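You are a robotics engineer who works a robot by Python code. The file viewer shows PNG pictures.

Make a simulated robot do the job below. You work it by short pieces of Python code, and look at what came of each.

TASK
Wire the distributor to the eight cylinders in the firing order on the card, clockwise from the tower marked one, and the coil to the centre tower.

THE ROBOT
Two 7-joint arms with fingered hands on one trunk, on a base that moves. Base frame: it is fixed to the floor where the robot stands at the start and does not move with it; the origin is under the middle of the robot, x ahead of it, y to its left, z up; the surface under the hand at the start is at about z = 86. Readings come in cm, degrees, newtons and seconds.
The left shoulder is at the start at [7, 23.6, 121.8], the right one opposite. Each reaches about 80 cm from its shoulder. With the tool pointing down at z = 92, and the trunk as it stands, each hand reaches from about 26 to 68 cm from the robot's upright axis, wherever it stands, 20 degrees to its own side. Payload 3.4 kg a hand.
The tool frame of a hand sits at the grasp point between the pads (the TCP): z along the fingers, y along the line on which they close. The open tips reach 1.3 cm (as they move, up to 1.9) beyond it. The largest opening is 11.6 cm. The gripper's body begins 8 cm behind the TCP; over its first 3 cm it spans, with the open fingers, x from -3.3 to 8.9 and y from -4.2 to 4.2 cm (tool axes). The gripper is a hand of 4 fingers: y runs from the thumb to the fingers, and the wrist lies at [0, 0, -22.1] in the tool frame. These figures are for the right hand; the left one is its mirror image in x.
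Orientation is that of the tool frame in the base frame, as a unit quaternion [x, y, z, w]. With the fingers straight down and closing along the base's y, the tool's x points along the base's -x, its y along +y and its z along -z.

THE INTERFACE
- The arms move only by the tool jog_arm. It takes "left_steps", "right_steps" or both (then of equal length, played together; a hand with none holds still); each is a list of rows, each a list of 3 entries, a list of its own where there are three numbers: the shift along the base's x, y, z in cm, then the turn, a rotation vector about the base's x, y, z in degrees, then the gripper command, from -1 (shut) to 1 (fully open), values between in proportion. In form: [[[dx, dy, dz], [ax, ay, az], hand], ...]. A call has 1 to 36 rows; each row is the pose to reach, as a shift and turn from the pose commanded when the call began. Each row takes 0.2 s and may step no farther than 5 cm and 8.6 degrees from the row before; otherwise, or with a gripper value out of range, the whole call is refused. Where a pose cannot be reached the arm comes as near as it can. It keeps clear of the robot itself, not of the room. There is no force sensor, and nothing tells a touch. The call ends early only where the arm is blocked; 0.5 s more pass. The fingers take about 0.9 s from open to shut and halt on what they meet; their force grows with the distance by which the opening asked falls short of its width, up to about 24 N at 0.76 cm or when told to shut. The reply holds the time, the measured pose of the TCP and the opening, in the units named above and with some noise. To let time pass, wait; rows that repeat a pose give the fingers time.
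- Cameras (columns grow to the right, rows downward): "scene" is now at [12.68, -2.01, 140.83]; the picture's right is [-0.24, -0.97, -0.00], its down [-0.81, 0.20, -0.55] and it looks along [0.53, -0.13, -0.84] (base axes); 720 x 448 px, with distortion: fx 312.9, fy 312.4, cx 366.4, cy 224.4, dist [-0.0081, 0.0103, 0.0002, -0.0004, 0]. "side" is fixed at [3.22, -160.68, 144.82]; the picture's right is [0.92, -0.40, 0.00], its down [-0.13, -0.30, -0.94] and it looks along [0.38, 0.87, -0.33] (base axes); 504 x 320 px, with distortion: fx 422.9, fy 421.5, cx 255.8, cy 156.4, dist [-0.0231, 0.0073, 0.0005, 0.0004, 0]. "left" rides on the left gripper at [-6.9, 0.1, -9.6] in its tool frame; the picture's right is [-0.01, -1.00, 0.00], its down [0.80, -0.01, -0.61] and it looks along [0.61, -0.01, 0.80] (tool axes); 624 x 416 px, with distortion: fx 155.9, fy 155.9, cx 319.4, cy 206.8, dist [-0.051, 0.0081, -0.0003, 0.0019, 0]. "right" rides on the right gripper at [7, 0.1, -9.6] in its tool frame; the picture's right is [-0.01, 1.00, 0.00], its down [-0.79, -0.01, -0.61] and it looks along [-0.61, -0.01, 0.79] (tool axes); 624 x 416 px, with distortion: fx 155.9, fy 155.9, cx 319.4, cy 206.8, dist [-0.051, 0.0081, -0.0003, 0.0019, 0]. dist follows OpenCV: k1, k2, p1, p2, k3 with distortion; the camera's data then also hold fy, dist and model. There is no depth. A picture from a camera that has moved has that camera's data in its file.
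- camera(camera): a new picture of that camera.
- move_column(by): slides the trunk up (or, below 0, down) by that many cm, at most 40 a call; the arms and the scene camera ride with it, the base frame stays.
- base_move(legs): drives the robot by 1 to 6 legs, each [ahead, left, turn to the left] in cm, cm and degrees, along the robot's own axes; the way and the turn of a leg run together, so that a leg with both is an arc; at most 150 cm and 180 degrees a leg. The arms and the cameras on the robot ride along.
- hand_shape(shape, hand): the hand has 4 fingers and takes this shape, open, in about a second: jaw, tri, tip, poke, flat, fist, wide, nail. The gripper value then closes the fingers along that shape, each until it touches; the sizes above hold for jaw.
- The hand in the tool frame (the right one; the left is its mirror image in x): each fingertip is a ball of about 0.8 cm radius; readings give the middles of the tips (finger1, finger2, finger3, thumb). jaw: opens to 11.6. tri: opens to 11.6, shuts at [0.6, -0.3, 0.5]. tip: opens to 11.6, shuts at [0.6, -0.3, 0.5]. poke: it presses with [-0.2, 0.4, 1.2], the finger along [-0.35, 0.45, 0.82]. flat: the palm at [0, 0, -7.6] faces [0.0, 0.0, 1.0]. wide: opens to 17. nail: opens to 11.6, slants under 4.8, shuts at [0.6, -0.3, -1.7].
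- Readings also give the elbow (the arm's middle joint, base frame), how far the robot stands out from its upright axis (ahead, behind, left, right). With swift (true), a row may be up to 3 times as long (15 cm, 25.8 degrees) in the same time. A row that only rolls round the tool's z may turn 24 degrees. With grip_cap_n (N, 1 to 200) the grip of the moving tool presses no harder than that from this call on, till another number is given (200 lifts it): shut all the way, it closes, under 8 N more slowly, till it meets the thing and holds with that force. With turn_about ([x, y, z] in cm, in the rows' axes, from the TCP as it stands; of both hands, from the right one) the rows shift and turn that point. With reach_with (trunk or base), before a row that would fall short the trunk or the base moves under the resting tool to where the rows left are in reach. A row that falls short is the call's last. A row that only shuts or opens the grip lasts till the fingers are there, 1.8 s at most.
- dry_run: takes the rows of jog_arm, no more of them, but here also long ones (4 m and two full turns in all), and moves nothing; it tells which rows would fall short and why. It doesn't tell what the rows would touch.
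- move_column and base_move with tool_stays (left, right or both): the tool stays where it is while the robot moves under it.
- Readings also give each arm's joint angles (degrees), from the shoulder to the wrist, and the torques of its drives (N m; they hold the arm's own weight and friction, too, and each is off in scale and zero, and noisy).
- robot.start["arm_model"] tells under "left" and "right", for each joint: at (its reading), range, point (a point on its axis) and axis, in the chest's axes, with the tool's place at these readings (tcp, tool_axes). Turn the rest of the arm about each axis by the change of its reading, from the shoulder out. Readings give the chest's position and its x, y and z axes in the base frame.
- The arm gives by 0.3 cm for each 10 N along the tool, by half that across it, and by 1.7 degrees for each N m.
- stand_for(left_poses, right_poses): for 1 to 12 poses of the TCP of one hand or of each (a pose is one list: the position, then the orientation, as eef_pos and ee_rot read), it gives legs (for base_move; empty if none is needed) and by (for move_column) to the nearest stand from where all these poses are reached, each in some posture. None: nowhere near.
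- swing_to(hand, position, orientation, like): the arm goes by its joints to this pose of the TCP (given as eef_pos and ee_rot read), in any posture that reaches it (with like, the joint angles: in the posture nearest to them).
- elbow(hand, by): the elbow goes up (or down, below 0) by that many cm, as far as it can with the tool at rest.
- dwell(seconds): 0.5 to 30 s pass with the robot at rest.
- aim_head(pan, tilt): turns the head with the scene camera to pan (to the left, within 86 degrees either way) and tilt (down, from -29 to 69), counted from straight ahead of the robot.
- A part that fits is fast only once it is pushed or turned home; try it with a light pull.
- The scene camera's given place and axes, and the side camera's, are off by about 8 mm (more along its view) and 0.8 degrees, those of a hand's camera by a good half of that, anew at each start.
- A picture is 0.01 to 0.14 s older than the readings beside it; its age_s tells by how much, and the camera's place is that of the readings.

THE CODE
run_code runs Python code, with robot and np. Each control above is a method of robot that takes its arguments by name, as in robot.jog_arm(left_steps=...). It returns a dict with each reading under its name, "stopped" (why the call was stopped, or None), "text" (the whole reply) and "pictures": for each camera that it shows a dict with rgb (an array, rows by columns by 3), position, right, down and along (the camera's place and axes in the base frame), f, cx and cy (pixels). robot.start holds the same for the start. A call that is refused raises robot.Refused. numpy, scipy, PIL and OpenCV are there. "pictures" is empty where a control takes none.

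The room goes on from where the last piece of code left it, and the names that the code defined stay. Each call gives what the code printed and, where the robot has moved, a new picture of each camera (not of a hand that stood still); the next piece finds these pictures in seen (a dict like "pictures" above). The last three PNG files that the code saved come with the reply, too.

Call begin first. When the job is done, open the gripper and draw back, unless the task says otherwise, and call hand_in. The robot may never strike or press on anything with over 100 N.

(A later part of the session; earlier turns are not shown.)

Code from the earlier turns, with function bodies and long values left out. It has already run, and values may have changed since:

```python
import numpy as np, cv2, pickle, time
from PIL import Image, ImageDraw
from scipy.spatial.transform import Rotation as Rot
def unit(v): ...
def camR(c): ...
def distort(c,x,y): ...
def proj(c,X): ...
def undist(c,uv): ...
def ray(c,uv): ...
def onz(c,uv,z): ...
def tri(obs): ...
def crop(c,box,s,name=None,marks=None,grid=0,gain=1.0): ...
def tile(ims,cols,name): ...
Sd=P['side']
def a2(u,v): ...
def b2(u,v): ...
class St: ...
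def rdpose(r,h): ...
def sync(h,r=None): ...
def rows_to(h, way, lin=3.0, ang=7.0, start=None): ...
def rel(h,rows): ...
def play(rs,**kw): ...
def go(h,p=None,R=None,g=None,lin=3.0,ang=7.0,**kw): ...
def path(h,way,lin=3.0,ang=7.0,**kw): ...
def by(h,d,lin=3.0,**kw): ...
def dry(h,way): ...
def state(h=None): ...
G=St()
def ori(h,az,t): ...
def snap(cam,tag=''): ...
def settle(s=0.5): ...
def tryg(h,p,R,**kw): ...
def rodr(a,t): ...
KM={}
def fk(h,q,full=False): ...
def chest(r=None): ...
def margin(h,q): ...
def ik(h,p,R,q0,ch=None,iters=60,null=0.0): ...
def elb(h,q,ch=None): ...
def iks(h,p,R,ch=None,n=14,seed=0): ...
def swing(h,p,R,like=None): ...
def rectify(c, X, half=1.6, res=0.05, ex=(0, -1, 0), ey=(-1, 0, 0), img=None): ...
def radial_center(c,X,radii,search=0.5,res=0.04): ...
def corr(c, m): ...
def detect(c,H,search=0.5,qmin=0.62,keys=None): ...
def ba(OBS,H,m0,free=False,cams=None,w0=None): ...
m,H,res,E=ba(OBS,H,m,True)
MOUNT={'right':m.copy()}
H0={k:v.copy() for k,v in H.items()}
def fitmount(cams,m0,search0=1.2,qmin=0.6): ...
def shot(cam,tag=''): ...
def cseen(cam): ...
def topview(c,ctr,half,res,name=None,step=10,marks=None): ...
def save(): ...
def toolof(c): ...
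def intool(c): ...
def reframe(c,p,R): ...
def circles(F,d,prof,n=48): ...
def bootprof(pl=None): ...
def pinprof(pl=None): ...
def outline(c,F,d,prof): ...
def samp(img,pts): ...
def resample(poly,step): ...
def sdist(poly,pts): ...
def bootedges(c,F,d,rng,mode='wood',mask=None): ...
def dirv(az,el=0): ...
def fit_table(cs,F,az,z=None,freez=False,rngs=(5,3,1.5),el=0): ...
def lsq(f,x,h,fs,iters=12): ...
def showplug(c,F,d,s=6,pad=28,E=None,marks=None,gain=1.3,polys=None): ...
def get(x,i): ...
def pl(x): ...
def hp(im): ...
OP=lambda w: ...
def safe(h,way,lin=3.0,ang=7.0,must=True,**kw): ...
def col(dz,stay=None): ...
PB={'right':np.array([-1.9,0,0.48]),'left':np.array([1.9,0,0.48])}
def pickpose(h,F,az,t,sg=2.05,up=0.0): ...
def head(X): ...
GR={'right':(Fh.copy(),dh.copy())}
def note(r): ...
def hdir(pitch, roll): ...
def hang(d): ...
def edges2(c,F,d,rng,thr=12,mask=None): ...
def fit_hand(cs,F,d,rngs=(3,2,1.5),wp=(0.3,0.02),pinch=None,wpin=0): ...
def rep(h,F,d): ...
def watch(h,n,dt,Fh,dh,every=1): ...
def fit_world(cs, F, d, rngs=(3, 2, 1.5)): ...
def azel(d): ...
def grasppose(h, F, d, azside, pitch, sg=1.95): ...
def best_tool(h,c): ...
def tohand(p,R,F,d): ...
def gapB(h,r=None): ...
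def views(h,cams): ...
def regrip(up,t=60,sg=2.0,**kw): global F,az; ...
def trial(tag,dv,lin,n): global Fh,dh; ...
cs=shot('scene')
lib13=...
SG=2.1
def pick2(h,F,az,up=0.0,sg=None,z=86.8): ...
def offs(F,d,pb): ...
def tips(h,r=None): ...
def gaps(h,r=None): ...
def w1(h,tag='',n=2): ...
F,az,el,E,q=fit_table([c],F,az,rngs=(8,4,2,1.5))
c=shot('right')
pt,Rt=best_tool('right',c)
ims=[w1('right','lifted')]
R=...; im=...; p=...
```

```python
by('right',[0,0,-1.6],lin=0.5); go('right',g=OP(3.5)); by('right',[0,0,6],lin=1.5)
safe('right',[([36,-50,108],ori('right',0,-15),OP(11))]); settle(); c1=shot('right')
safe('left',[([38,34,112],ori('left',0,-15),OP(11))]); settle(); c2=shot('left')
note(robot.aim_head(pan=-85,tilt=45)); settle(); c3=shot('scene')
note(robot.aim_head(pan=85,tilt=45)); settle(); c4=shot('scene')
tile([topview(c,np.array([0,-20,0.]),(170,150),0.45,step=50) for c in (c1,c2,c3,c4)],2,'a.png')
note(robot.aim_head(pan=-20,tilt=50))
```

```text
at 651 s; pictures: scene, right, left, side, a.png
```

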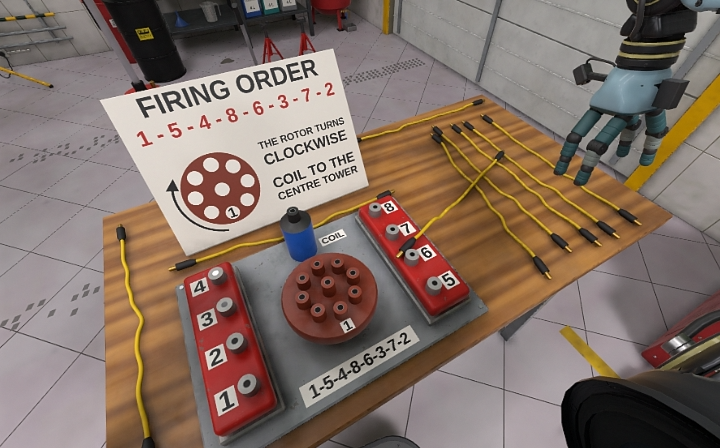

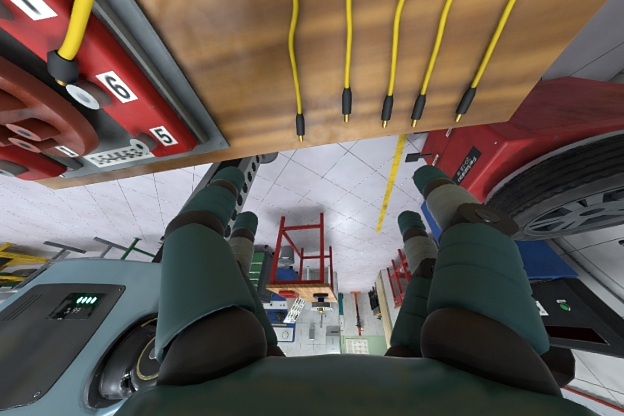

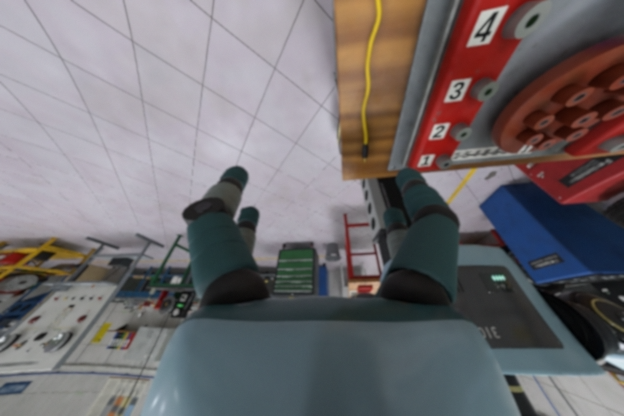

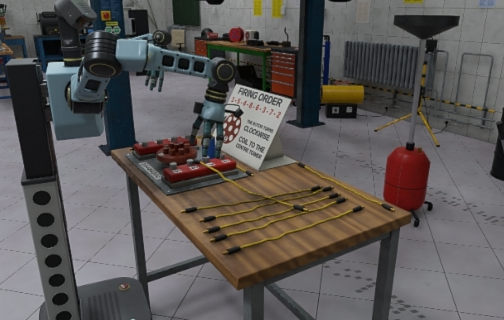

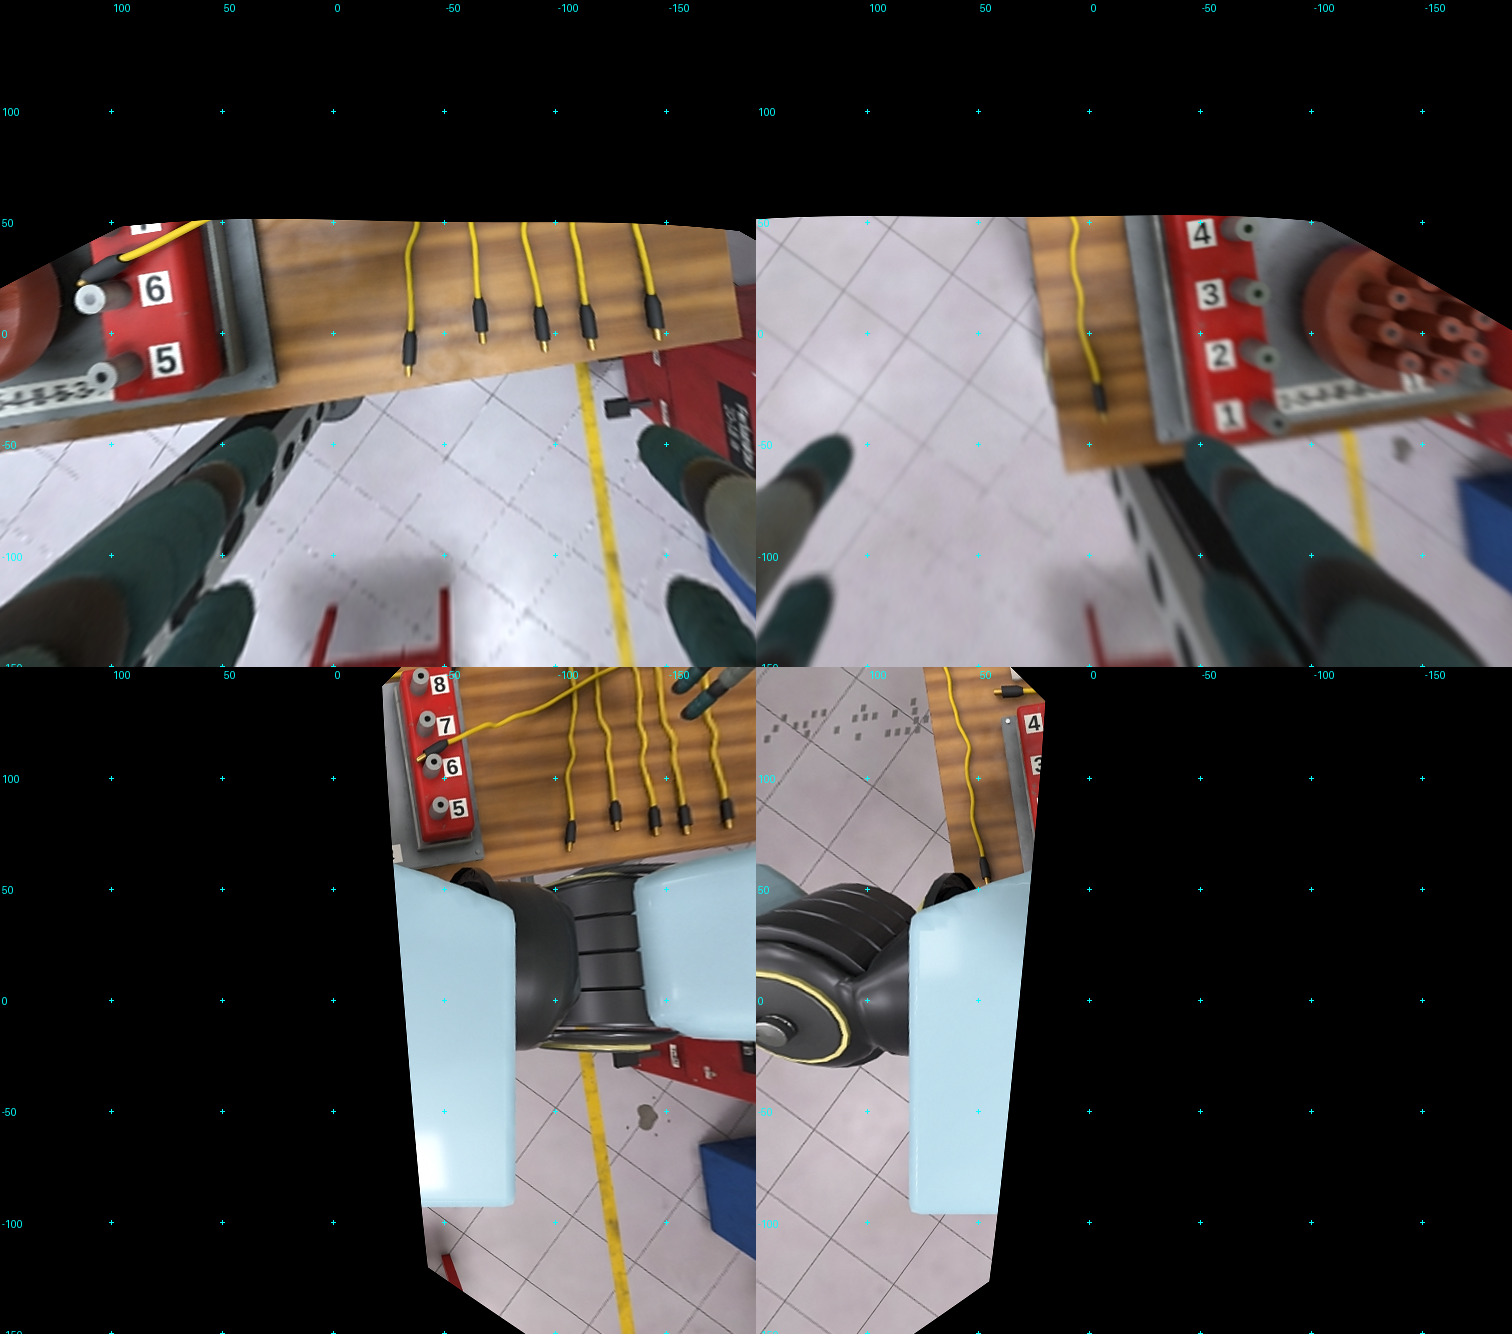

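```python
lib14=r'''
BA=8.8
def Bw(u,v,z=0):
    return np.array([*(H['T0'][:2]+u*dirv(BA)[:2]+v*dirv(BA+90)[:2]),z])
def selfmotion(h,p,R,q0,ch,n=40,step=5):
    old=KM[h]['rng']; KM[h]['rng']=np.array([[-400,400]]*7,float)
    try:
        q,e=ik(h,p,R,q0,ch,iters=60)
        if e>0.1: return []
        out=[q]
        for sg in(1,-1):
            qq=q.copy(); prev=None
            for k in range(n):
                pp,T,pts,axs=fk(h,qq,True); J=np.vstack([np.cross(axs,pp-pts).T,20*axs.T]); nn=np.linalg.svd(J)[2][-1]
                nn=nn*(sg*np.sign(nn[0]) if prev is None else np.sign(nn@prev)); prev=nn
                qq,e=ik(h,p,R,qq+step*nn/np.abs(nn).max(),ch,iters=4); out.append(qq)
                if qq[1]>100 or not(-40<qq[0]<170): break
        return out
    finally: KM[h]['rng']=old
'''
open('lib14.py','w').write(lib14); exec(lib14)
t0=time.time()
for dz in(-22,-10,0,10):
  for wx,wy in((38,-25),(48,-25),(38,-5),(50,-10),(40,-45)):
    row=[]
    for az in(0,22,45,70,90):
        R=ori('right',az,90); p=np.array([wx,wy,dz])+R.apply([0,0,22.1]); ch=(np.zeros(3),np.eye(3))
        qs=selfmotion('right',p,R,[70,50,-80,90,-60,50,-120],ch,n=22,step=6); best=None
        for q in qs:
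            q=q.copy()
            if q[5]<0: q[5]*=-1; q[4]+=180; q[6]+=180
            q[4]=(q[4]+180)%360-180; q[6]=(q[6]+180)%360-180
            if q[6]>100: continue
            mm=min(margin('right',q).min(),q[5]-10)
            if best is None or mm>best[0]: best=(mm,q)
        row.append('%3d e%+3d [%4d %3d %4d]'%(best[0],elb('right',best[1],ch)[2]-dz,*best[1][4:]) if best else ' '*24)
    print(dz,(wx,wy),' | '.join(row))
print(time.time()-t0)
```

```text
-22 (38, -25)  32 e +4 [ 131  42    7] |  34 e+15 [ 122  44   43] |  16 e -3 [ -90  30 -155] |  12 e+20 [  63  41   98] |   7 e -5 [ -90  94 -164]
-22 (48, -25)  29 e +8 [ 134  39   21] |  29 e+16 [ 120  39   60] |  17 e+14 [  73  27   94] |   3 e -3 [ -87  67 -168] |   3 e -3 [ -88  91 -168]
-22 (38, -5)  37 e -1 [ 126  57   -8] |  31 e +1 [ 132  41   -3] |  33 e+13 [ 130  43   37] |  23 e+17 [ 103  37   68] |  23 e+17 [  67  33   97]
-22 (50, -10)  32 e +3 [ 130  42    4] |  21 e +8 [ 129  31   27] |  24 e+16 [ 110  34   75] |   1 e +0 [ -88  48 -170] |   0 e -1 [ -90  71 -172]
-22 (40, -45)  30 e+18 [ 112  40   69] |  26 e+18 [  75  36   97] |   4 e -3 [ -87  73 -167] |   4 e -3 [ -91 106 -167] |   3 e -2 [ -69 110 -168]
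-10 (38, -25)   5 e +4 [ 158  54    9] |  20 e-16 [-143  45 -118] |  16 e+12 [ 113  26   63] |  21 e-16 [-101  77 -140] |  21 e-16 [ -87  91 -141]
-10 (48, -25)   3 e +4 [ 160  44   10] |  24 e-13 [-139  37 -119] |  33 e-13 [-110  46 -135] |  26 e-13 [ -89  64 -145] |  23 e-13 [ -86  89 -148]
-10 (38, -5)  25 e-13 [ 138  57  -39] |   6 e -8 [ 157  50  -25] |  11 e+15 [ 152  48   42] |  22 e+14 [ 121  32   66] |  32 e-13 [ -96  47 -134]
-10 (50, -10)  18 e-11 [ 145  36  -48] |   5 e +6 [ 158  38   21] |  19 e+14 [ 129  32   71] |  28 e -9 [ -89  38 -142] |  21 e-10 [ -86  64 -150]
-10 (40, -45)  14 e +9 [ 130  24   49] |  22 e -9 [ -87  32 -134] |  26 e-13 [ -88  71 -145] |  23 e-13 [ -73  90 -148] |  17 e-11 [ -53  97 -152]
0 (38, -25) -12 e-24 [-176  58  -89] |  13 e-23 [-150  54  -89] |  17 e-14 [-120  30  -82] |  17 e-24 [-105  82 -120] |  17 e-24 [ -89  95 -121]
0 (48, -25) -13 e-20 [-177  47  -92] |  17 e-18 [-146  41  -89] |  37 e-19 [-116  51 -116] |  42 e-18 [ -88  61 -129] |  37 e-19 [ -75  77 -134]
0 (38, -5)  16 e-22 [ 146  63  -61] |  -5 e-22 [ 169  52  -89] |   2 e-22 [-161  52  -92] |  29 e-18 [-127  42  -93] |  29 e-19 [-101  50 -114]
0 (50, -10)   9 e-18 [ 154  43  -74] |  -8 e-18 [-172  41  -93] |  27 e-16 [-136  37  -98] |  31 e-15 [ -98  43 -124] |  33 e-14 [ -75  54 -137]
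0 (40, -45)  14 e-10 [-141  24  -60] |  28 e-15 [ -97  38 -113] |  38 e-16 [ -71  52 -132] |  34 e-18 [ -59  77 -137] |  26 e-15 [ -38  86 -145]
10 (38, -25)   5 e -4 [-158  54   -8] |  20 e-18 [-143  50  -52] |  21 e-28 [-131  80 -102] |  21 e-28 [-105  84 -104] |  21 e-28 [ -86  89 -105]
10 (48, -25)   3 e -4 [-160  44  -10] |  24 e-15 [-139  38  -60] |  43 e-22 [-114  53 -102] |  46 e-21 [ -81  56 -118] |  45 e-21 [ -65  69 -125]
10 (38, -5)  18 e +9 [-145  68   23] |   6 e +9 [-157  48   30] |  11 e-14 [-152  47  -40] |  31 e-21 [-124  47  -80] |  33 e-19 [ -93  43  -98]
10 (50, -10)  12 e +7 [-150  46   25] |   4 e -7 [-159  38  -23] |  30 e-18 [-133  41  -85] |  33 e-18 [ -94  43 -111] |  38 e-16 [ -65  49 -129]
10 (40, -45)  33 e-19 [-129  43  -76] |  42 e-24 [-111  62 -107] |  42 e-24 [ -89  71 -116] |  42 e-20 [ -50  70 -129] |  32 e-18 [ -27  80 -139]
7.165123462677002
at 651 s; pictures: none, as the robot has not moved
```

```python
for sgn in(-1,1):
 for dz in(-22,-30,-38):
  for wx,wy in((30,-25),(42,-25),(30,-5),(42,-8),(35,-42)):
    row=[]
    for az in(-20,0,22,45,70,90):
        R=ori('right',az,90); p=np.array([wx,wy,dz])+R.apply([0,0,22.1]); ch=(np.zeros(3),np.eye(3))
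        qs=selfmotion('right',p,R,[50,40,-80,80,-90,-50,-80],ch,n=22,step=6); best=None
        for q in qs:
            q=q.copy()
            if q[5]*sgn<0: q[5]*=-1; q[4]+=180; q[6]+=180
            q[4]=(q[4]+180)%360-180; q[6]=(q[6]+180)%360-180
            if elb('right',q,ch)[2]-dz<3: continue
            mm=min(margin('right',q).min(),abs(q[5])-10)
            if best is None or mm>best[0]: best=(mm,q)
        row.append('%3d e%+3d [%4d %3d %4d]'%(best[0],elb('right',best[1],ch)[2]-dz,*best[1][4:]) if best else ' '*24)
    print(sgn,dz,(wx,wy),'|'.join(row))
```

```text
-1 -22 (30, -25)  19 e+17 [ -33 -90 -147]| 19 e+17 [ -45 -72 -146]| 19 e+11 [ -63 -39 -151]| 19 e+17 [ -82 -40 -123]| 19 e+18 [-122 -33  -91]| 19 e +4 [ 132 -46   -5]
-1 -22 (42, -25)  26 e+17 [ -24 -76 -145]| 29 e+16 [ -37 -59 -142]| 32 e+16 [ -57 -42 -130]| 26 e+17 [ -87 -36 -102]| 27 e+17 [-131 -37  -67]| 26 e +3 [ 137 -54   -2]
-1 -22 (30, -5)   4 e +8 [ -30 -110 -165]| 16 e+13 [ -25 -97 -155]| 19 e+17 [ -28 -82 -146]| 22 e+14 [ -45 -57 -149]| 26 e+13 [ -66 -36 -136]| 20 e+17 [ -91 -34 -109]
-1 -22 (42, -8)  21 e+16 [ -10 -93 -149]| 25 e+16 [ -18 -77 -146]| 28 e+16 [ -33 -58 -142]| 29 e+15 [ -55 -39 -131]| 22 e+16 [ -92 -32  -96]| 25 e+16 [-129 -35  -66]
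-1 -22 (35, -42)  37 e+18 [ -44 -56 -134]| 34 e+18 [ -64 -44 -120]| 28 e+19 [ -95 -38  -96]| 31 e+19 [-131 -41  -68]| 22 e +4 [ 141 -61   -5]| 26 e +3 [ 137 -82   -3]
-1 -30 (30, -25)  26 e+18 [ -44 -86 -145]| 31 e+20 [ -54 -73 -140]| 34 e+19 [ -71 -57 -133]| 34 e+20 [ -95 -44 -117]| 34 e +4 [ 102 -60   -2]| 34 e +4 [ 101 -80   -2]
-1 -30 (42, -25)  32 e+19 [ -31 -75 -139]| 37 e+19 [ -47 -59 -134]| 35 e+19 [ -69 -45 -120]| 30 e+20 [ -99 -40  -97]| 42 e +4 [ 117 -52   -5]| 44 e +5 [ 118 -70   -5]
-1 -30 (30, -5)  10 e+11 [ -42 -102 -161]| 20 e+16 [ -33 -94 -149]| 24 e+17 [ -42 -76 -146]| 27 e+16 [ -58 -56 -142]| 26 e+16 [ -84 -36 -125]| 31 e +3 [ 100 -41    0]
-1 -30 (42, -8)  25 e+17 [ -21 -88 -146]| 28 e+18 [ -30 -72 -143]| 34 e+17 [ -48 -54 -137]| 29 e+18 [ -69 -43 -119]| 27 e+19 [-105 -37  -89]| 35 e +6 [ 126 -45  -10]
-1 -30 (35, -42)  46 e+22 [ -51 -60 -125]| 41 e+22 [ -71 -51 -112]| 38 e+23 [ -97 -48  -94]| 40 e +5 [ 123 -53   -8]| 38 e +6 [ 122 -76   -7]| 27 e+10 [ 136 -84  -16]
-1 -38 (30, -25)  32 e+21 [ -53 -82 -138]| 39 e+22 [ -63 -71 -132]| 45 e+21 [ -85 -55 -124]| 37 e+22 [-107 -47 -108]| 41 e+12 [ 122 -53  -24]| 43 e+13 [ 120 -67  -22]
-1 -38 (42, -25)  40 e+22 [ -38 -71 -130]| 46 e+21 [ -60 -56 -124]| 39 e+22 [ -80 -49 -108]| 35 e+22 [-112 -45  -87]| 39 e+12 [ 122 -59  -22]| 40 e+13 [ 123 -74  -22]
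-1 -38 (30, -5)  18 e+15 [ -51 -93 -153]| 27 e+19 [ -43 -86 -144]| 29 e+18 [ -58 -68 -142]| 36 e+17 [ -81 -46 -133]| 29 e+19 [-101 -41 -111]| 33 e+11 [ 118 -43  -23]
-1 -38 (42, -8)  32 e+20 [ -26 -81 -137]| 33 e+19 [ -47 -64 -136]| 34 e+18 [ -76 -44 -127]| 32 e+20 [ -88 -43 -104]| 32 e+21 [-124 -43  -77]| 28 e+14 [ 135 -54  -28]
-1 -38 (35, -42)  51 e+24 [ -59 -61 -115]| 46 e+24 [ -78 -56 -103]| 45 e+25 [-104 -55  -88]| 41 e+12 [ 118 -64  -20]| 35 e+13 [ 124 -79  -22]| 26 e+16 [ 136 -88  -30]
1 -22 (30, -25)  19 e +7 [ 130  70   10]| 19 e +3 [ 125  42    4]| 19 e +7 [ 116  30   20]| 19 e+17 [  97  40   56]| 19 e+18 [  57  33   88]| 19 e+10 [ -16  36  150]
1 -22 (42, -25)  28 e +3 [ 135  57    4]| 30 e +6 [ 133  41   12]| 32 e+16 [ 122  42   49]| 26 e+17 [  92  36   77]| 27 e+17 [  48  37  112]| 34 e+16 [  18  46  134]
1 -22 (30, -5)  12 e +3 [ 135 102    3]| 28 e +4 [ 135  83    4]| 31 e +3 [ 132  60    3]| 31 e +6 [ 130  42   12]| 26 e+13 [ 113  36   43]| 20 e+17 [  88  34   70]
1 -22 (42, -8)  27 e +3 [ 136  79    2]| 26 e +4 [ 137  60    5]| 29 e +5 [ 134  40    9]| 29 e+15 [ 124  39   48]| 22 e+16 [  87  32   83]| 25 e+16 [  50  35  113]
1 -22 (35, -42)  33 e+12 [ 130  45   32]| 34 e+18 [ 115  44   59]| 28 e+19 [  84  38   83]| 31 e+19 [  48  41  111]| 39 e+18 [  17  54  132]| 32 e+19 [   3  69  139]
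1 -30 (30, -25)  34 e+12 [ 119  68   20]| 34 e+11 [ 109  48   25]| 34 e+19 [ 108  57   46]| 34 e+20 [  84  44   62]| 29 e+20 [  50  39   88]| 32 e+20 [  17  42  113]
1 -30 (42, -25)  42 e +9 [ 121  52   17]| 39 e+15 [ 124  51   37]| 35 e+19 [ 110  45   59]| 30 e+20 [  80  40   82]| 33 e+20 [  44  44  110]| 39 e+19 [  15  52  129]
1 -30 (30, -5)  38 e +3 [ 106  76    2]| 45 e +6 [ 115  67    7]| 45 e +8 [ 118  55   15]| 37 e+13 [ 115  47   31]| 26 e+16 [  95  36   54]| 23 e+17 [  69  33   79]
1 -30 (42, -8)  40 e +8 [ 123  71   11]| 42 e +8 [ 120  53   15]| 38 e+14 [ 125  49   36]| 29 e+18 [ 110  43   60]| 27 e+19 [  74  37   90]| 29 e+17 [  35  39  118]
1 -30 (35, -42)  42 e+19 [ 121  53   48]| 41 e+22 [ 108  51   67]| 38 e+23 [  82  48   85]| 40 e+22 [  50  50  106]| 46 e+22 [  18  59  125]| 42 e+22 [   4  72  129]
1 -38 (30, -25)  50 e+15 [ 104  60   30]| 51 e+19 [ 106  61   42]| 45 e+21 [  94  55   55]| 37 e+22 [  72  47   71]| 35 e+23 [  41  45   93]| 40 e+19 [ -14  50  131]
1 -38 (42, -25)  47 e+17 [ 116  57   37]| 44 e+21 [ 119  56   55]| 39 e+22 [  99  49   71]| 35 e+22 [  67  45   92]| 41 e+22 [  32  51  115]| 44 e+22 [  11  61  127]
1 -38 (30, -5)  37 e+11 [ 104  77   18]| 41 e+14 [ 113  71   24]| 42 e+14 [ 104  54   31]| 36 e+17 [  98  46   46]| 29 e+19 [  78  41   68]| 27 e+19 [  46  37   93]
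1 -38 (42, -8)  34 e+17 [ 128  73   32]| 34 e+18 [ 123  60   39]| 34 e+18 [ 103  44   52]| 32 e+20 [  91  43   75]| 32 e+21 [  55  43  102]| 34 e+17 [  -2  48  133]
1 -38 (35, -42)  48 e+23 [ 115  58   62]| 46 e+24 [ 101  56   76]| 45 e+25 [  75  55   91]| 47 e+24 [  45  57  108]| 47 e+23 [  13  67  123]| 35 e+24 [   0  79  127]
at 651 s; pictures: none, as the robot has not moved
```

```python
lib15=r'''
def bpose(): 
    b=G.last['robot x, y, heading']; return np.array([b[0],b[1],0.]),b[2]
def drive(x,y,hd,stay=None):
    # straight drive to a pose given in the readings' frame
    b,h0=bpose(); dv=Rot.from_euler('z',-h0,degrees=True).apply(np.array([x,y,0])-b); dh=(hd-h0+180)%360-180
    if abs(dh)>0.3:
        # an arc: chord is turned by half the turn
        a=np.radians(dh); dv=Rot.from_euler('z',-a/2).apply(dv)*(a/2)/np.sin(a/2)
    r=note(robot.base_move(legs=[[float(dv[0]),float(dv[1]),float(dh)]],**({'tool_stays':stay} if stay else {})))
    b1,h1=bpose(); Q=Rot.from_euler('z',h1-h0,degrees=True)
    for h in G.cmd:
        if stay not in(h,'both'): G.cmd[h]=(b1+Q.apply(G.cmd[h][0]-b),Q*G.cmd[h][1])
        p,R=rdpose(r,h)
        if np.linalg.norm(p-G.cmd[h][0])>0.45 or np.degrees((R*G.cmd[h][1].inv()).magnitude())>0.9: print('resync',h,p-G.cmd[h][0]); sync(h,r)
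    return r
def driveB(u,v,hd=0,stay=None):
    X=Bw(u,v); return drive(X[0],X[1],BA+hd,stay)
def applyreg(x):
    global BA
    Q=Rot.from_euler('z',x[2],degrees=True); c0=H['T0'].copy()
    for k in H: H[k]=c0+Q.apply(H[k]-c0)+[x[0],x[1],0]
    BA+=x[2]
def register(cs,keys=None,search=(1.2,0.5),apply=True):
    tot=np.zeros(3)
    for s in search:
        O=[]
        for c in cs:
            o=detect(c,H,s,0.62,keys or [k for k in H if k not in DONE]); O+=[(c,k,o[k][0]) for k in o]
        if len(O)<3: print('register: too few',len(O)); return None
        c0=H['T0']
        f=lambda x: np.concatenate([proj(c,c0+Rot.from_euler('z',x[2],degrees=True).apply(H[k]-c0)+[x[0],x[1],0])-uv for c,k,uv in O]+[[x[2]*0.3]])
        x=lsq(f,np.zeros(3),[.01,.01,.05],1.0,25); applyreg(x); tot+=x
    print('register',tot,len(O),np.median(np.abs(f(x)*0+f(np.zeros(3)))).round(2),'BA',round(BA,2)); return tot
DONE=set()
def yellow(c):
    a=c['rgb'].astype(np.float32); s=a.sum(2)+30
    y=((a[...,1]-a[...,2])/s-0.17)*8*(a[...,1]>0.76*a[...,0])
    return np.clip(y,0,1)
'''
open('lib15.py','w').write(lib15); exec(lib15)
safe('left',[([42,26,116],ori('left',20,10),OP(5))]); safe('right',[([44,-34,114],ori('right',0,10),OP(4))])
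r=driveB(-42,-25); print(r['robot x, y, heading'],Bw(-42,-25)); state()
head(Bw(0,-10,90)); settle(); cs=shot('scene'); register([cs])
topview(cs,np.array([50,-25,94]),(40,28),0.08,'a.png',marks=list(H.values()))
```

```text
resync left [ 0.15 -0.54 -0.01]
resync right [ 0.1  -0.48 -0.17]
[0.27, -36.71, 8.6] [  0.49 -36.7    0.  ]
left p [ 38.03  -5.28 115.99] dcmd [0. 0. 0.] dang [0. 0. 0.] open 4.92 jaw J [129.8, 62.7, -100.7, 114.5, -73.0, 101.8, -18.8] elb [12.22, 11.76, 128.97]
right p [ 48.73 -64.29 113.83] dcmd [0. 0. 0.] dang [0. 0. 0.] open 3.98 jaw J [-4.0, 132.7, 12.1, 109.0, -51.3, 72.7, -67.1] elb [17.4, -78.17, 138.18]
t 657.3 base [0.27, -36.71, 8.6] chest [0.48, -37.08, 119.38]
register [-0.07  0.07 -0.01] 18 0.06 BA 8.79
at 659 s; pictures: scene, right, left, side, a.png
```

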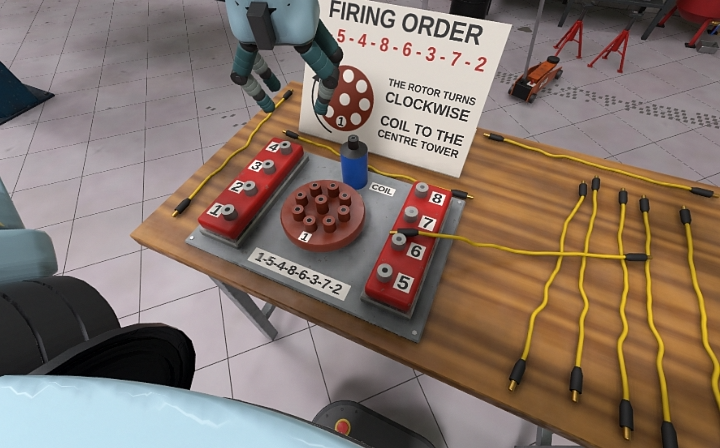

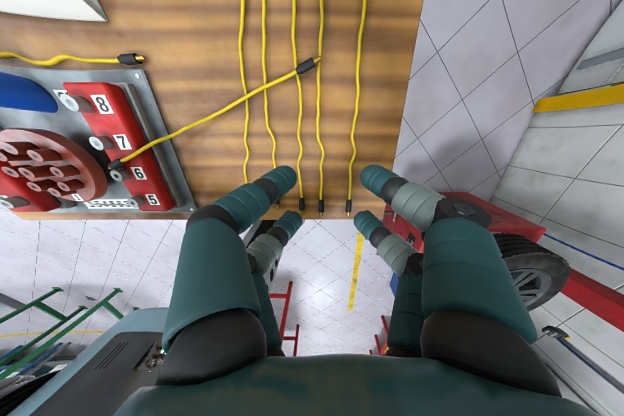

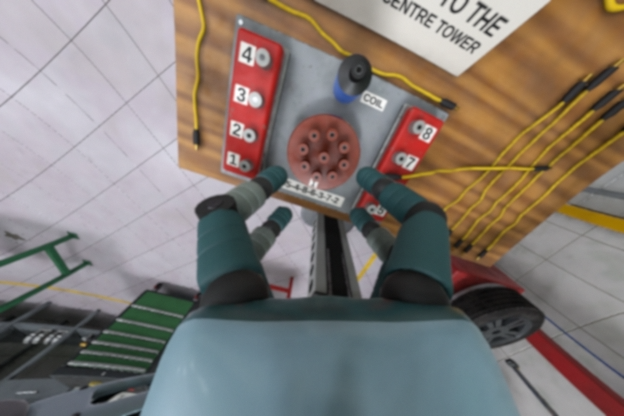

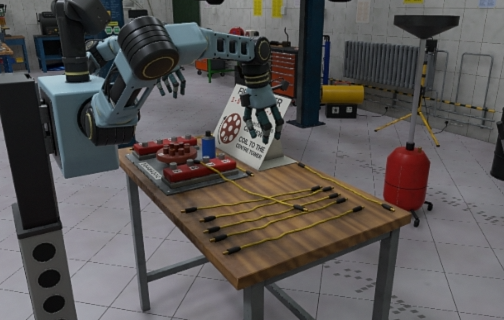

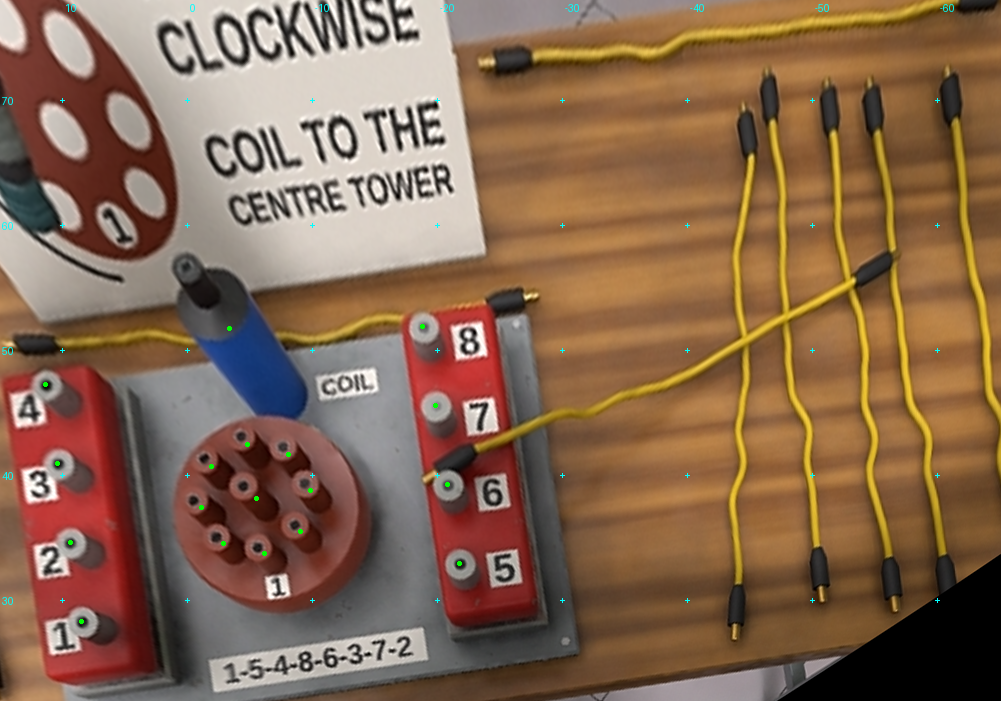

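```python
H={k:v.copy() for k,v in H0.items()}; BA=8.8
lib16=r'''
def cable_fit(cs,X,d,half=2.5,span=1.5):
    # refine a straight bit of cable (centre X, direction d) on the yellow ridge in several views
    from scipy.optimize import minimize
    d=unit(d); a=unit(np.cross(d,[0.2,0.1,0.97]) if abs(d[2])<0.8 else np.cross(d,[1,0,0])); b=np.cross(d,a); t=np.linspace(-half,half,9)
    x=np.zeros(4); Ys=[yellow(c) for c in cs]
    pts=lambda x: X+np.outer(t,d)+np.outer(x[0]+x[2]*t/half,a)+np.outer(x[1]+x[3]*t/half,b)
    for sg in(span*0.6,0.25):
        Yb=[cv2.GaussianBlur(y,(0,0),max(1.0,sg*c['f']/np.linalg.norm(X-c['position']))) for y,c in zip(Ys,cs)]
        sc=lambda x: [samp(y,proj(c,pts(x))[None]).mean() for y,c in zip(Yb,cs)]
        x=minimize(lambda x:-np.sum(np.log(np.maximum(sc(x),0)+0.02))+0.01*x@x,x,method='Nelder-Mead',options=dict(initial_simplex=x+np.vstack([np.zeros(4),np.eye(4)*sg]),xatol=0.01,fatol=1e-4)).x
    p=pts(x); return p[4],unit(p[-1]-p[0]),np.round(sc(x),2)
'''
open('lib16.py','w').write(lib16); exec(lib16)
swing('right',[48,-52,112],ori('right',-60,0),like=[105,60,-90,100,-80,100,0]); 
safe('right',[([52,-34,101],ori('right',-40,0),OP(5))]); settle(); c1=shot('right'); cs=shot('scene'); cl=shot('left')
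X,d,s=cable_fit([c1,cs,cl],np.array([48.5,-32,90.5]),[0.35,-0.92,-0.15]); print(X,azel(d),s)
tile([crop(c,(*(proj(c,X).round()-50),*(proj(c,X).round()+50)),5,marks=proj(c,X+np.outer([-1.9,0,1.9],d))) for c in (c1,cs,cl)],3,'a.png'); state()
```

```text
[ 48.24 -32.    89.88] (-61.059648336357704, -22.212917689054997) [0.59 0.44 0.47]
left p [ 38.02  -4.95 115.88] dcmd [-0.01  0.33 -0.11] dang [-0.34 -0.09  0.08] open 4.92 jaw J [129.5, 62.6, -100.1, 114.7, -72.9, 102.1, -18.5] elb [12.11, 11.89, 128.51]
right p [ 51.92 -33.81 100.96] dcmd [-0.08  0.19 -0.04] dang [-0.32  0.12 -0.13] open 4.97 jaw J [100.4, 18.2, -97.7, 78.5, -79.5, 87.9, 18.0] elb [37.67, -60.67, 123.77]
t 665.5 base [0.27, -36.71, 8.6] chest [0.46, -36.61, 119.43]
at 665 s; pictures: scene, right, side, a.png
```

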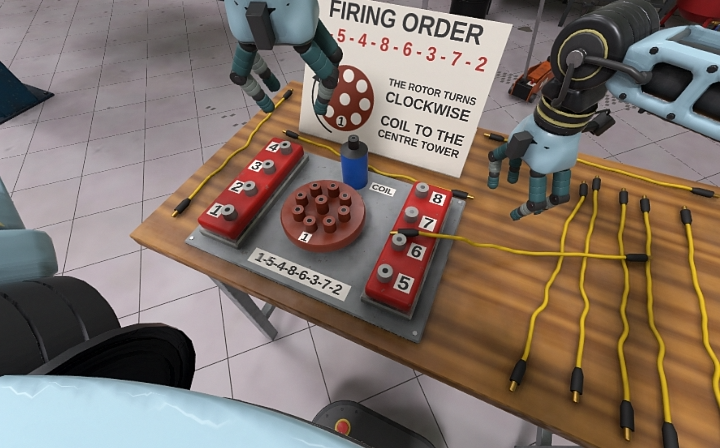

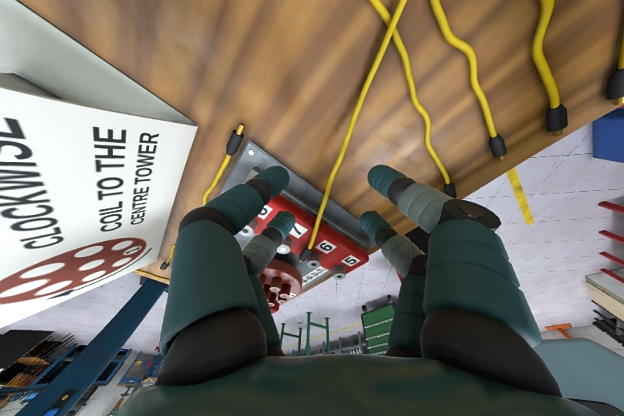

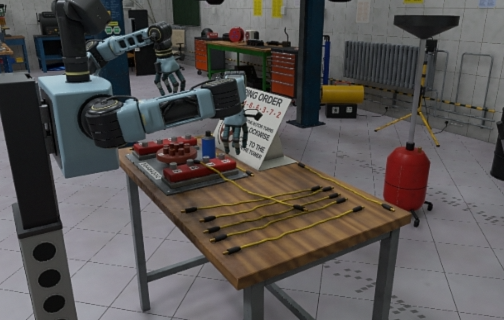

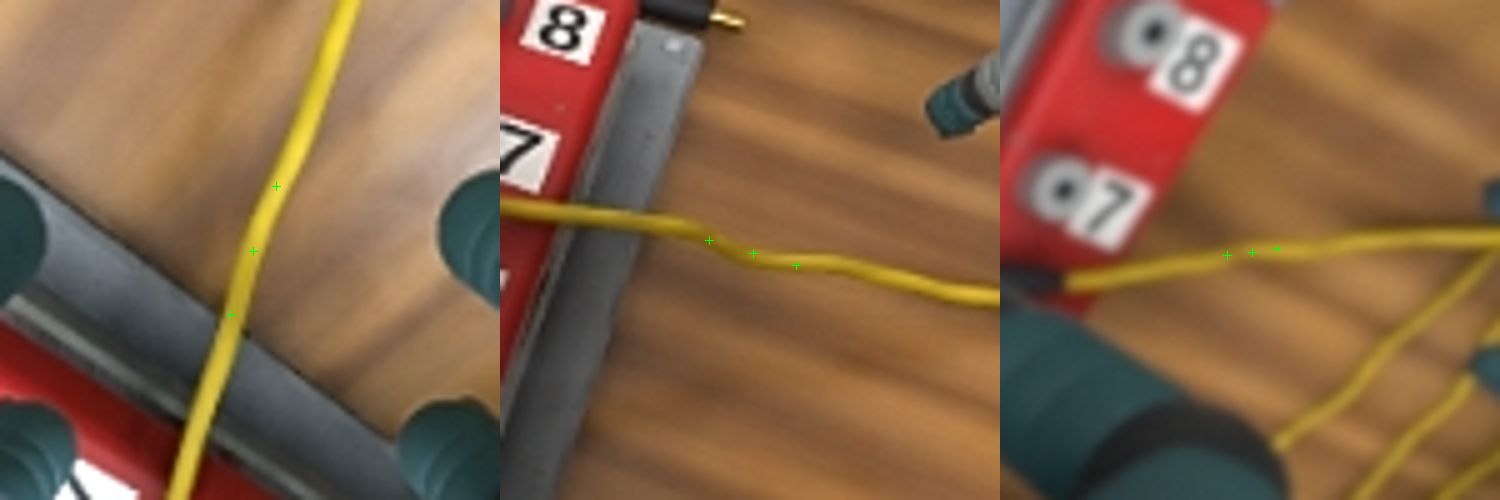

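```python
def shut(h,**kw):
    go(h,g=-1,**kw)
    for i in range(5):
        t=tips(h); settle()
        if np.abs(tips(h)-t).max()<0.2 and max(gaps(h))<2.8: break
    return gaps(h)
az,el=azel(d); R=ori('right',az,el); p=X-R.apply([0,0,0.5])
safe('right',[(p-R.apply([0,0,4]),R,OP(3.5)),(p,R,None)],lin=1.5); settle(); a=Image.fromarray(shot('right')['rgb'])
print(shut('right'),tips('right').ravel())
safe('left',[([38,5,118],None,None)])
safe('right',[([52,-38,102],ori('right',az,-30),None),([54,-42,112],ori('right',az,-45),None)],lin=1.5,ang=4); print(gaps('right'))
col(21); head([50,-42,110]); settle(); print(gaps('right')); state(); a.save('a.png')
```

```text
(1.98, 1.86) [ 1.82  0.93  0.61 -1.84  0.93  0.57 -1.93 -1.05  0.6   1.89 -0.93  0.6 ]
(1.98, 1.86)
(1.98, 1.86)
left p [ 38.03   5.29 138.92] dcmd [ 0.03  0.29 -0.08] dang [-0.34 -0.09  0.08] open 4.88 jaw J [128.4, 72.6, -98.4, 105.9, -79.4, 107.9, -36.8] elb [8.64, 13.94, 147.78]
right p [ 54.1  -42.16 132.99] dcmd [ 0.1  -0.16 -0.01] dang [-0.1   0.27 -0.11] open 0.0 jaw J [91.1, 39.2, -77.2, 66.7, -49.8, 94.4, 13.7] elb [35.34, -70.75, 142.52]
t 682.5 base [0.27, -36.71, 8.6] chest [0.59, -36.7, 141.43]
at 683 s; pictures: scene, right, left, side, a.png
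```

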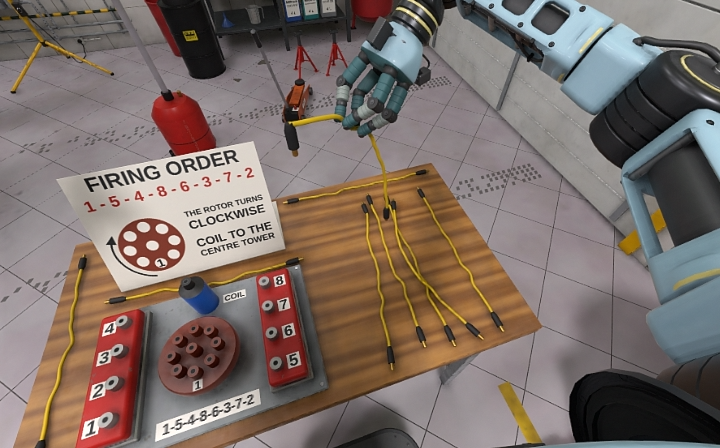

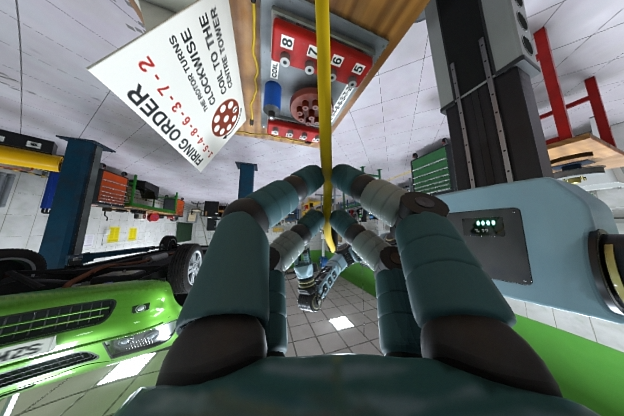

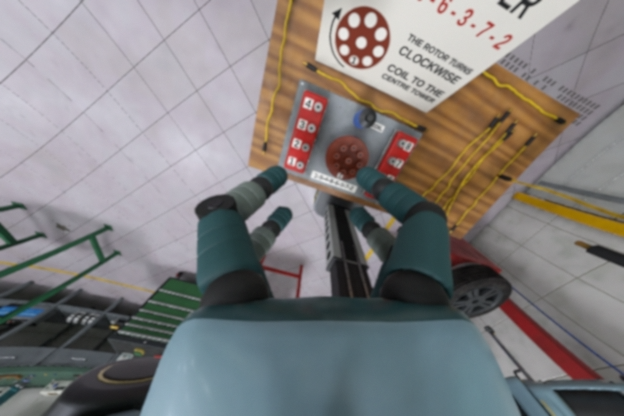

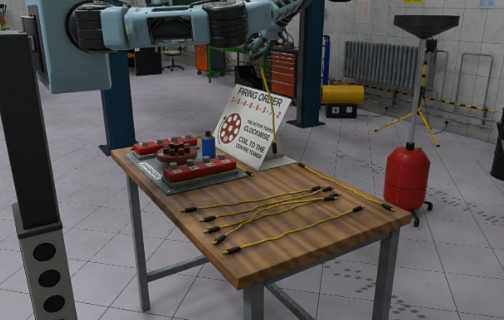

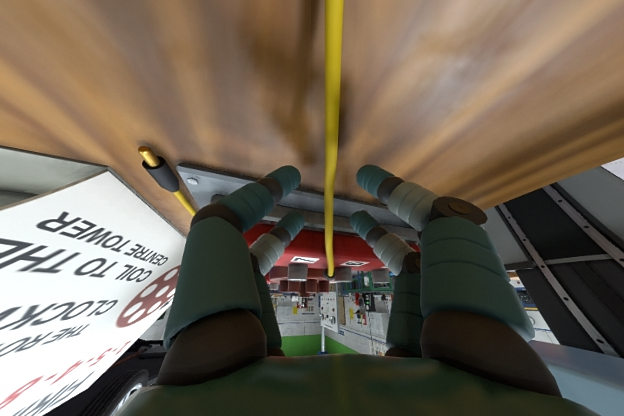

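```python
obs=[('c5',c2_(293,373)) ] if False else None
cc=lambda u,v:(100+u/4-.5,70+v/4-.5)
O=[('c5',cc(293,373)),('c6',cc(361,360)),('c8',cc(487,338)),('c1',cc(180,292)),('c4',cc(352,262)),('coil',cc(432,246)),('T0',cc(307,295))]
m=lsq(lambda m: np.concatenate([proj(corr(Sd,m),H[k])-uv for k,uv in O]+[m[:3]*0.5]),np.zeros(6),[.01]*3+[1e-4]*3,2,20); MOUNT['side']=m; print(m,[ (proj(corr(Sd,m),H[k])-uv).round(1).tolist() for k,uv in O])
cs=cseen('scene'); sd=cseen('side'); cl=cseen('left')
print('short plug',tri([(cs,(294,150)),(cl,(590,250))]), 'long',tri([(cs,(386.5,215)),(cl,(505,178))]))
for az in(-50,-30):
  R=ori('left',az,90); print(np.array(iks('left',[44,-30,108],R)).round())
```

```text
[ 0.11  0.99 -0.29  0.01  0.01  0.  ] [[0.2, 0.3], [-0.0, 0.3], [-0.1, -0.4], [-0.1, -0.7], [0.1, -0.1], [0.1, -0.1], [-0.3, 0.7]]
short plug (array([ 47.85, -33.39, 134.09]), [array([ 0.06, -1.22]), array([-2.43, -0.25])]) long (array([ 58.78, -49.51, 104.3 ]), [array([ 0.21, -1.21]), array([-1.33,  0.25])])
[[  27.   45.  -77.   98.   42.   25.   88.]
 [  37.   46.  -89.   98. -124.  -30. -101.]
 [ -11.   13.  -19.   98.  108.  -38.  -11.]
 [  75.   32. -140.   98.   94.   58.   68.]]
[[ -11.   23.  -38.  104.   26.    9.   75.]
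 [   4.   36.  -58.  104.   77.   23.   38.]
 [  -4.   30.  -48.  104. -118.  -16. -134.]
 [ -21.    7.  -22.  104.  116.  -17.  -28.]]
at 683 s; pictures: none, as the robot has not moved
```

```python
def hor(h,az): return ori(h,az+BA,90)
def swingpath(h,q1,n=8):
    q0=np.array(G.last[h+'_joint angles']); cp,cR=chest()
    return np.array([cp+cR@fk(h,q0+(q1-q0)*k/n)[0] for k in range(n+1)])
R=hor('left',-50); q,e=ik('left',[42,-14,114],R,[30,45,-80,95,50,35,75],null=1); print(q,e); print(swingpath('left',q).round())
swing('left',[42,-14,114],R,like=q); state('left')
safe('right',[(G.cmd['right'][0]+[-8,10,0],None,None)],lin=1)
safe('left',[([42,-30,109],R,OP(5))],lin=2); head([48,-36,105]); settle(2); state('left')
cl=shot('left'); cs=shot('scene'); sd=shot('side'); X=np.array([50.8,-39.5,104.3])
tile([crop(c,(*(proj(c,X).round()-40),*(proj(c,X).round()+40)),6,grid=10) for c in (cl,cs,sd)],3,'a.png')
```

```text
[ 26.02  74.21 -74.   111.99  48.83  34.57  93.54] 2.276711421430762e-05
[[ 38.   5. 139.]
 [ 37.  -2. 133.]
 [ 35.  -9. 131.]
 [ 34. -15. 130.]
 [ 35. -18. 131.]
 [ 37. -19. 131.]
 [ 40. -18. 128.]
 [ 43. -16. 123.]
 [ 42. -14. 114.]]
left p [ 42.06 -14.16 114.09] dcmd [ 0.06 -0.16  0.09] dang [ 0.08 -0.03  0.05] open 4.94 jaw J [28.0, 75.1, -76.1, 113.0, 50.3, 34.8, 92.5] elb [5.01, 13.61, 132.75]
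t 689.8 base [0.27, -36.72, 8.6] chest [0.58, -36.66, 141.08]
left p [ 42.09 -30.07 108.8 ] dcmd [ 0.09 -0.07 -0.2 ] dang [ 0.    0.   -0.03] open 4.94 jaw J [11.9, 45.0, -65.1, 107.8, 62.0, 20.6, 59.7] elb [6.44, 5.89, 120.75]
t 699.2 base [0.27, -36.71, 8.6] chest [0.55, -36.62, 141.03]
at 699 s; pictures: scene, right, left, side, a.png
```

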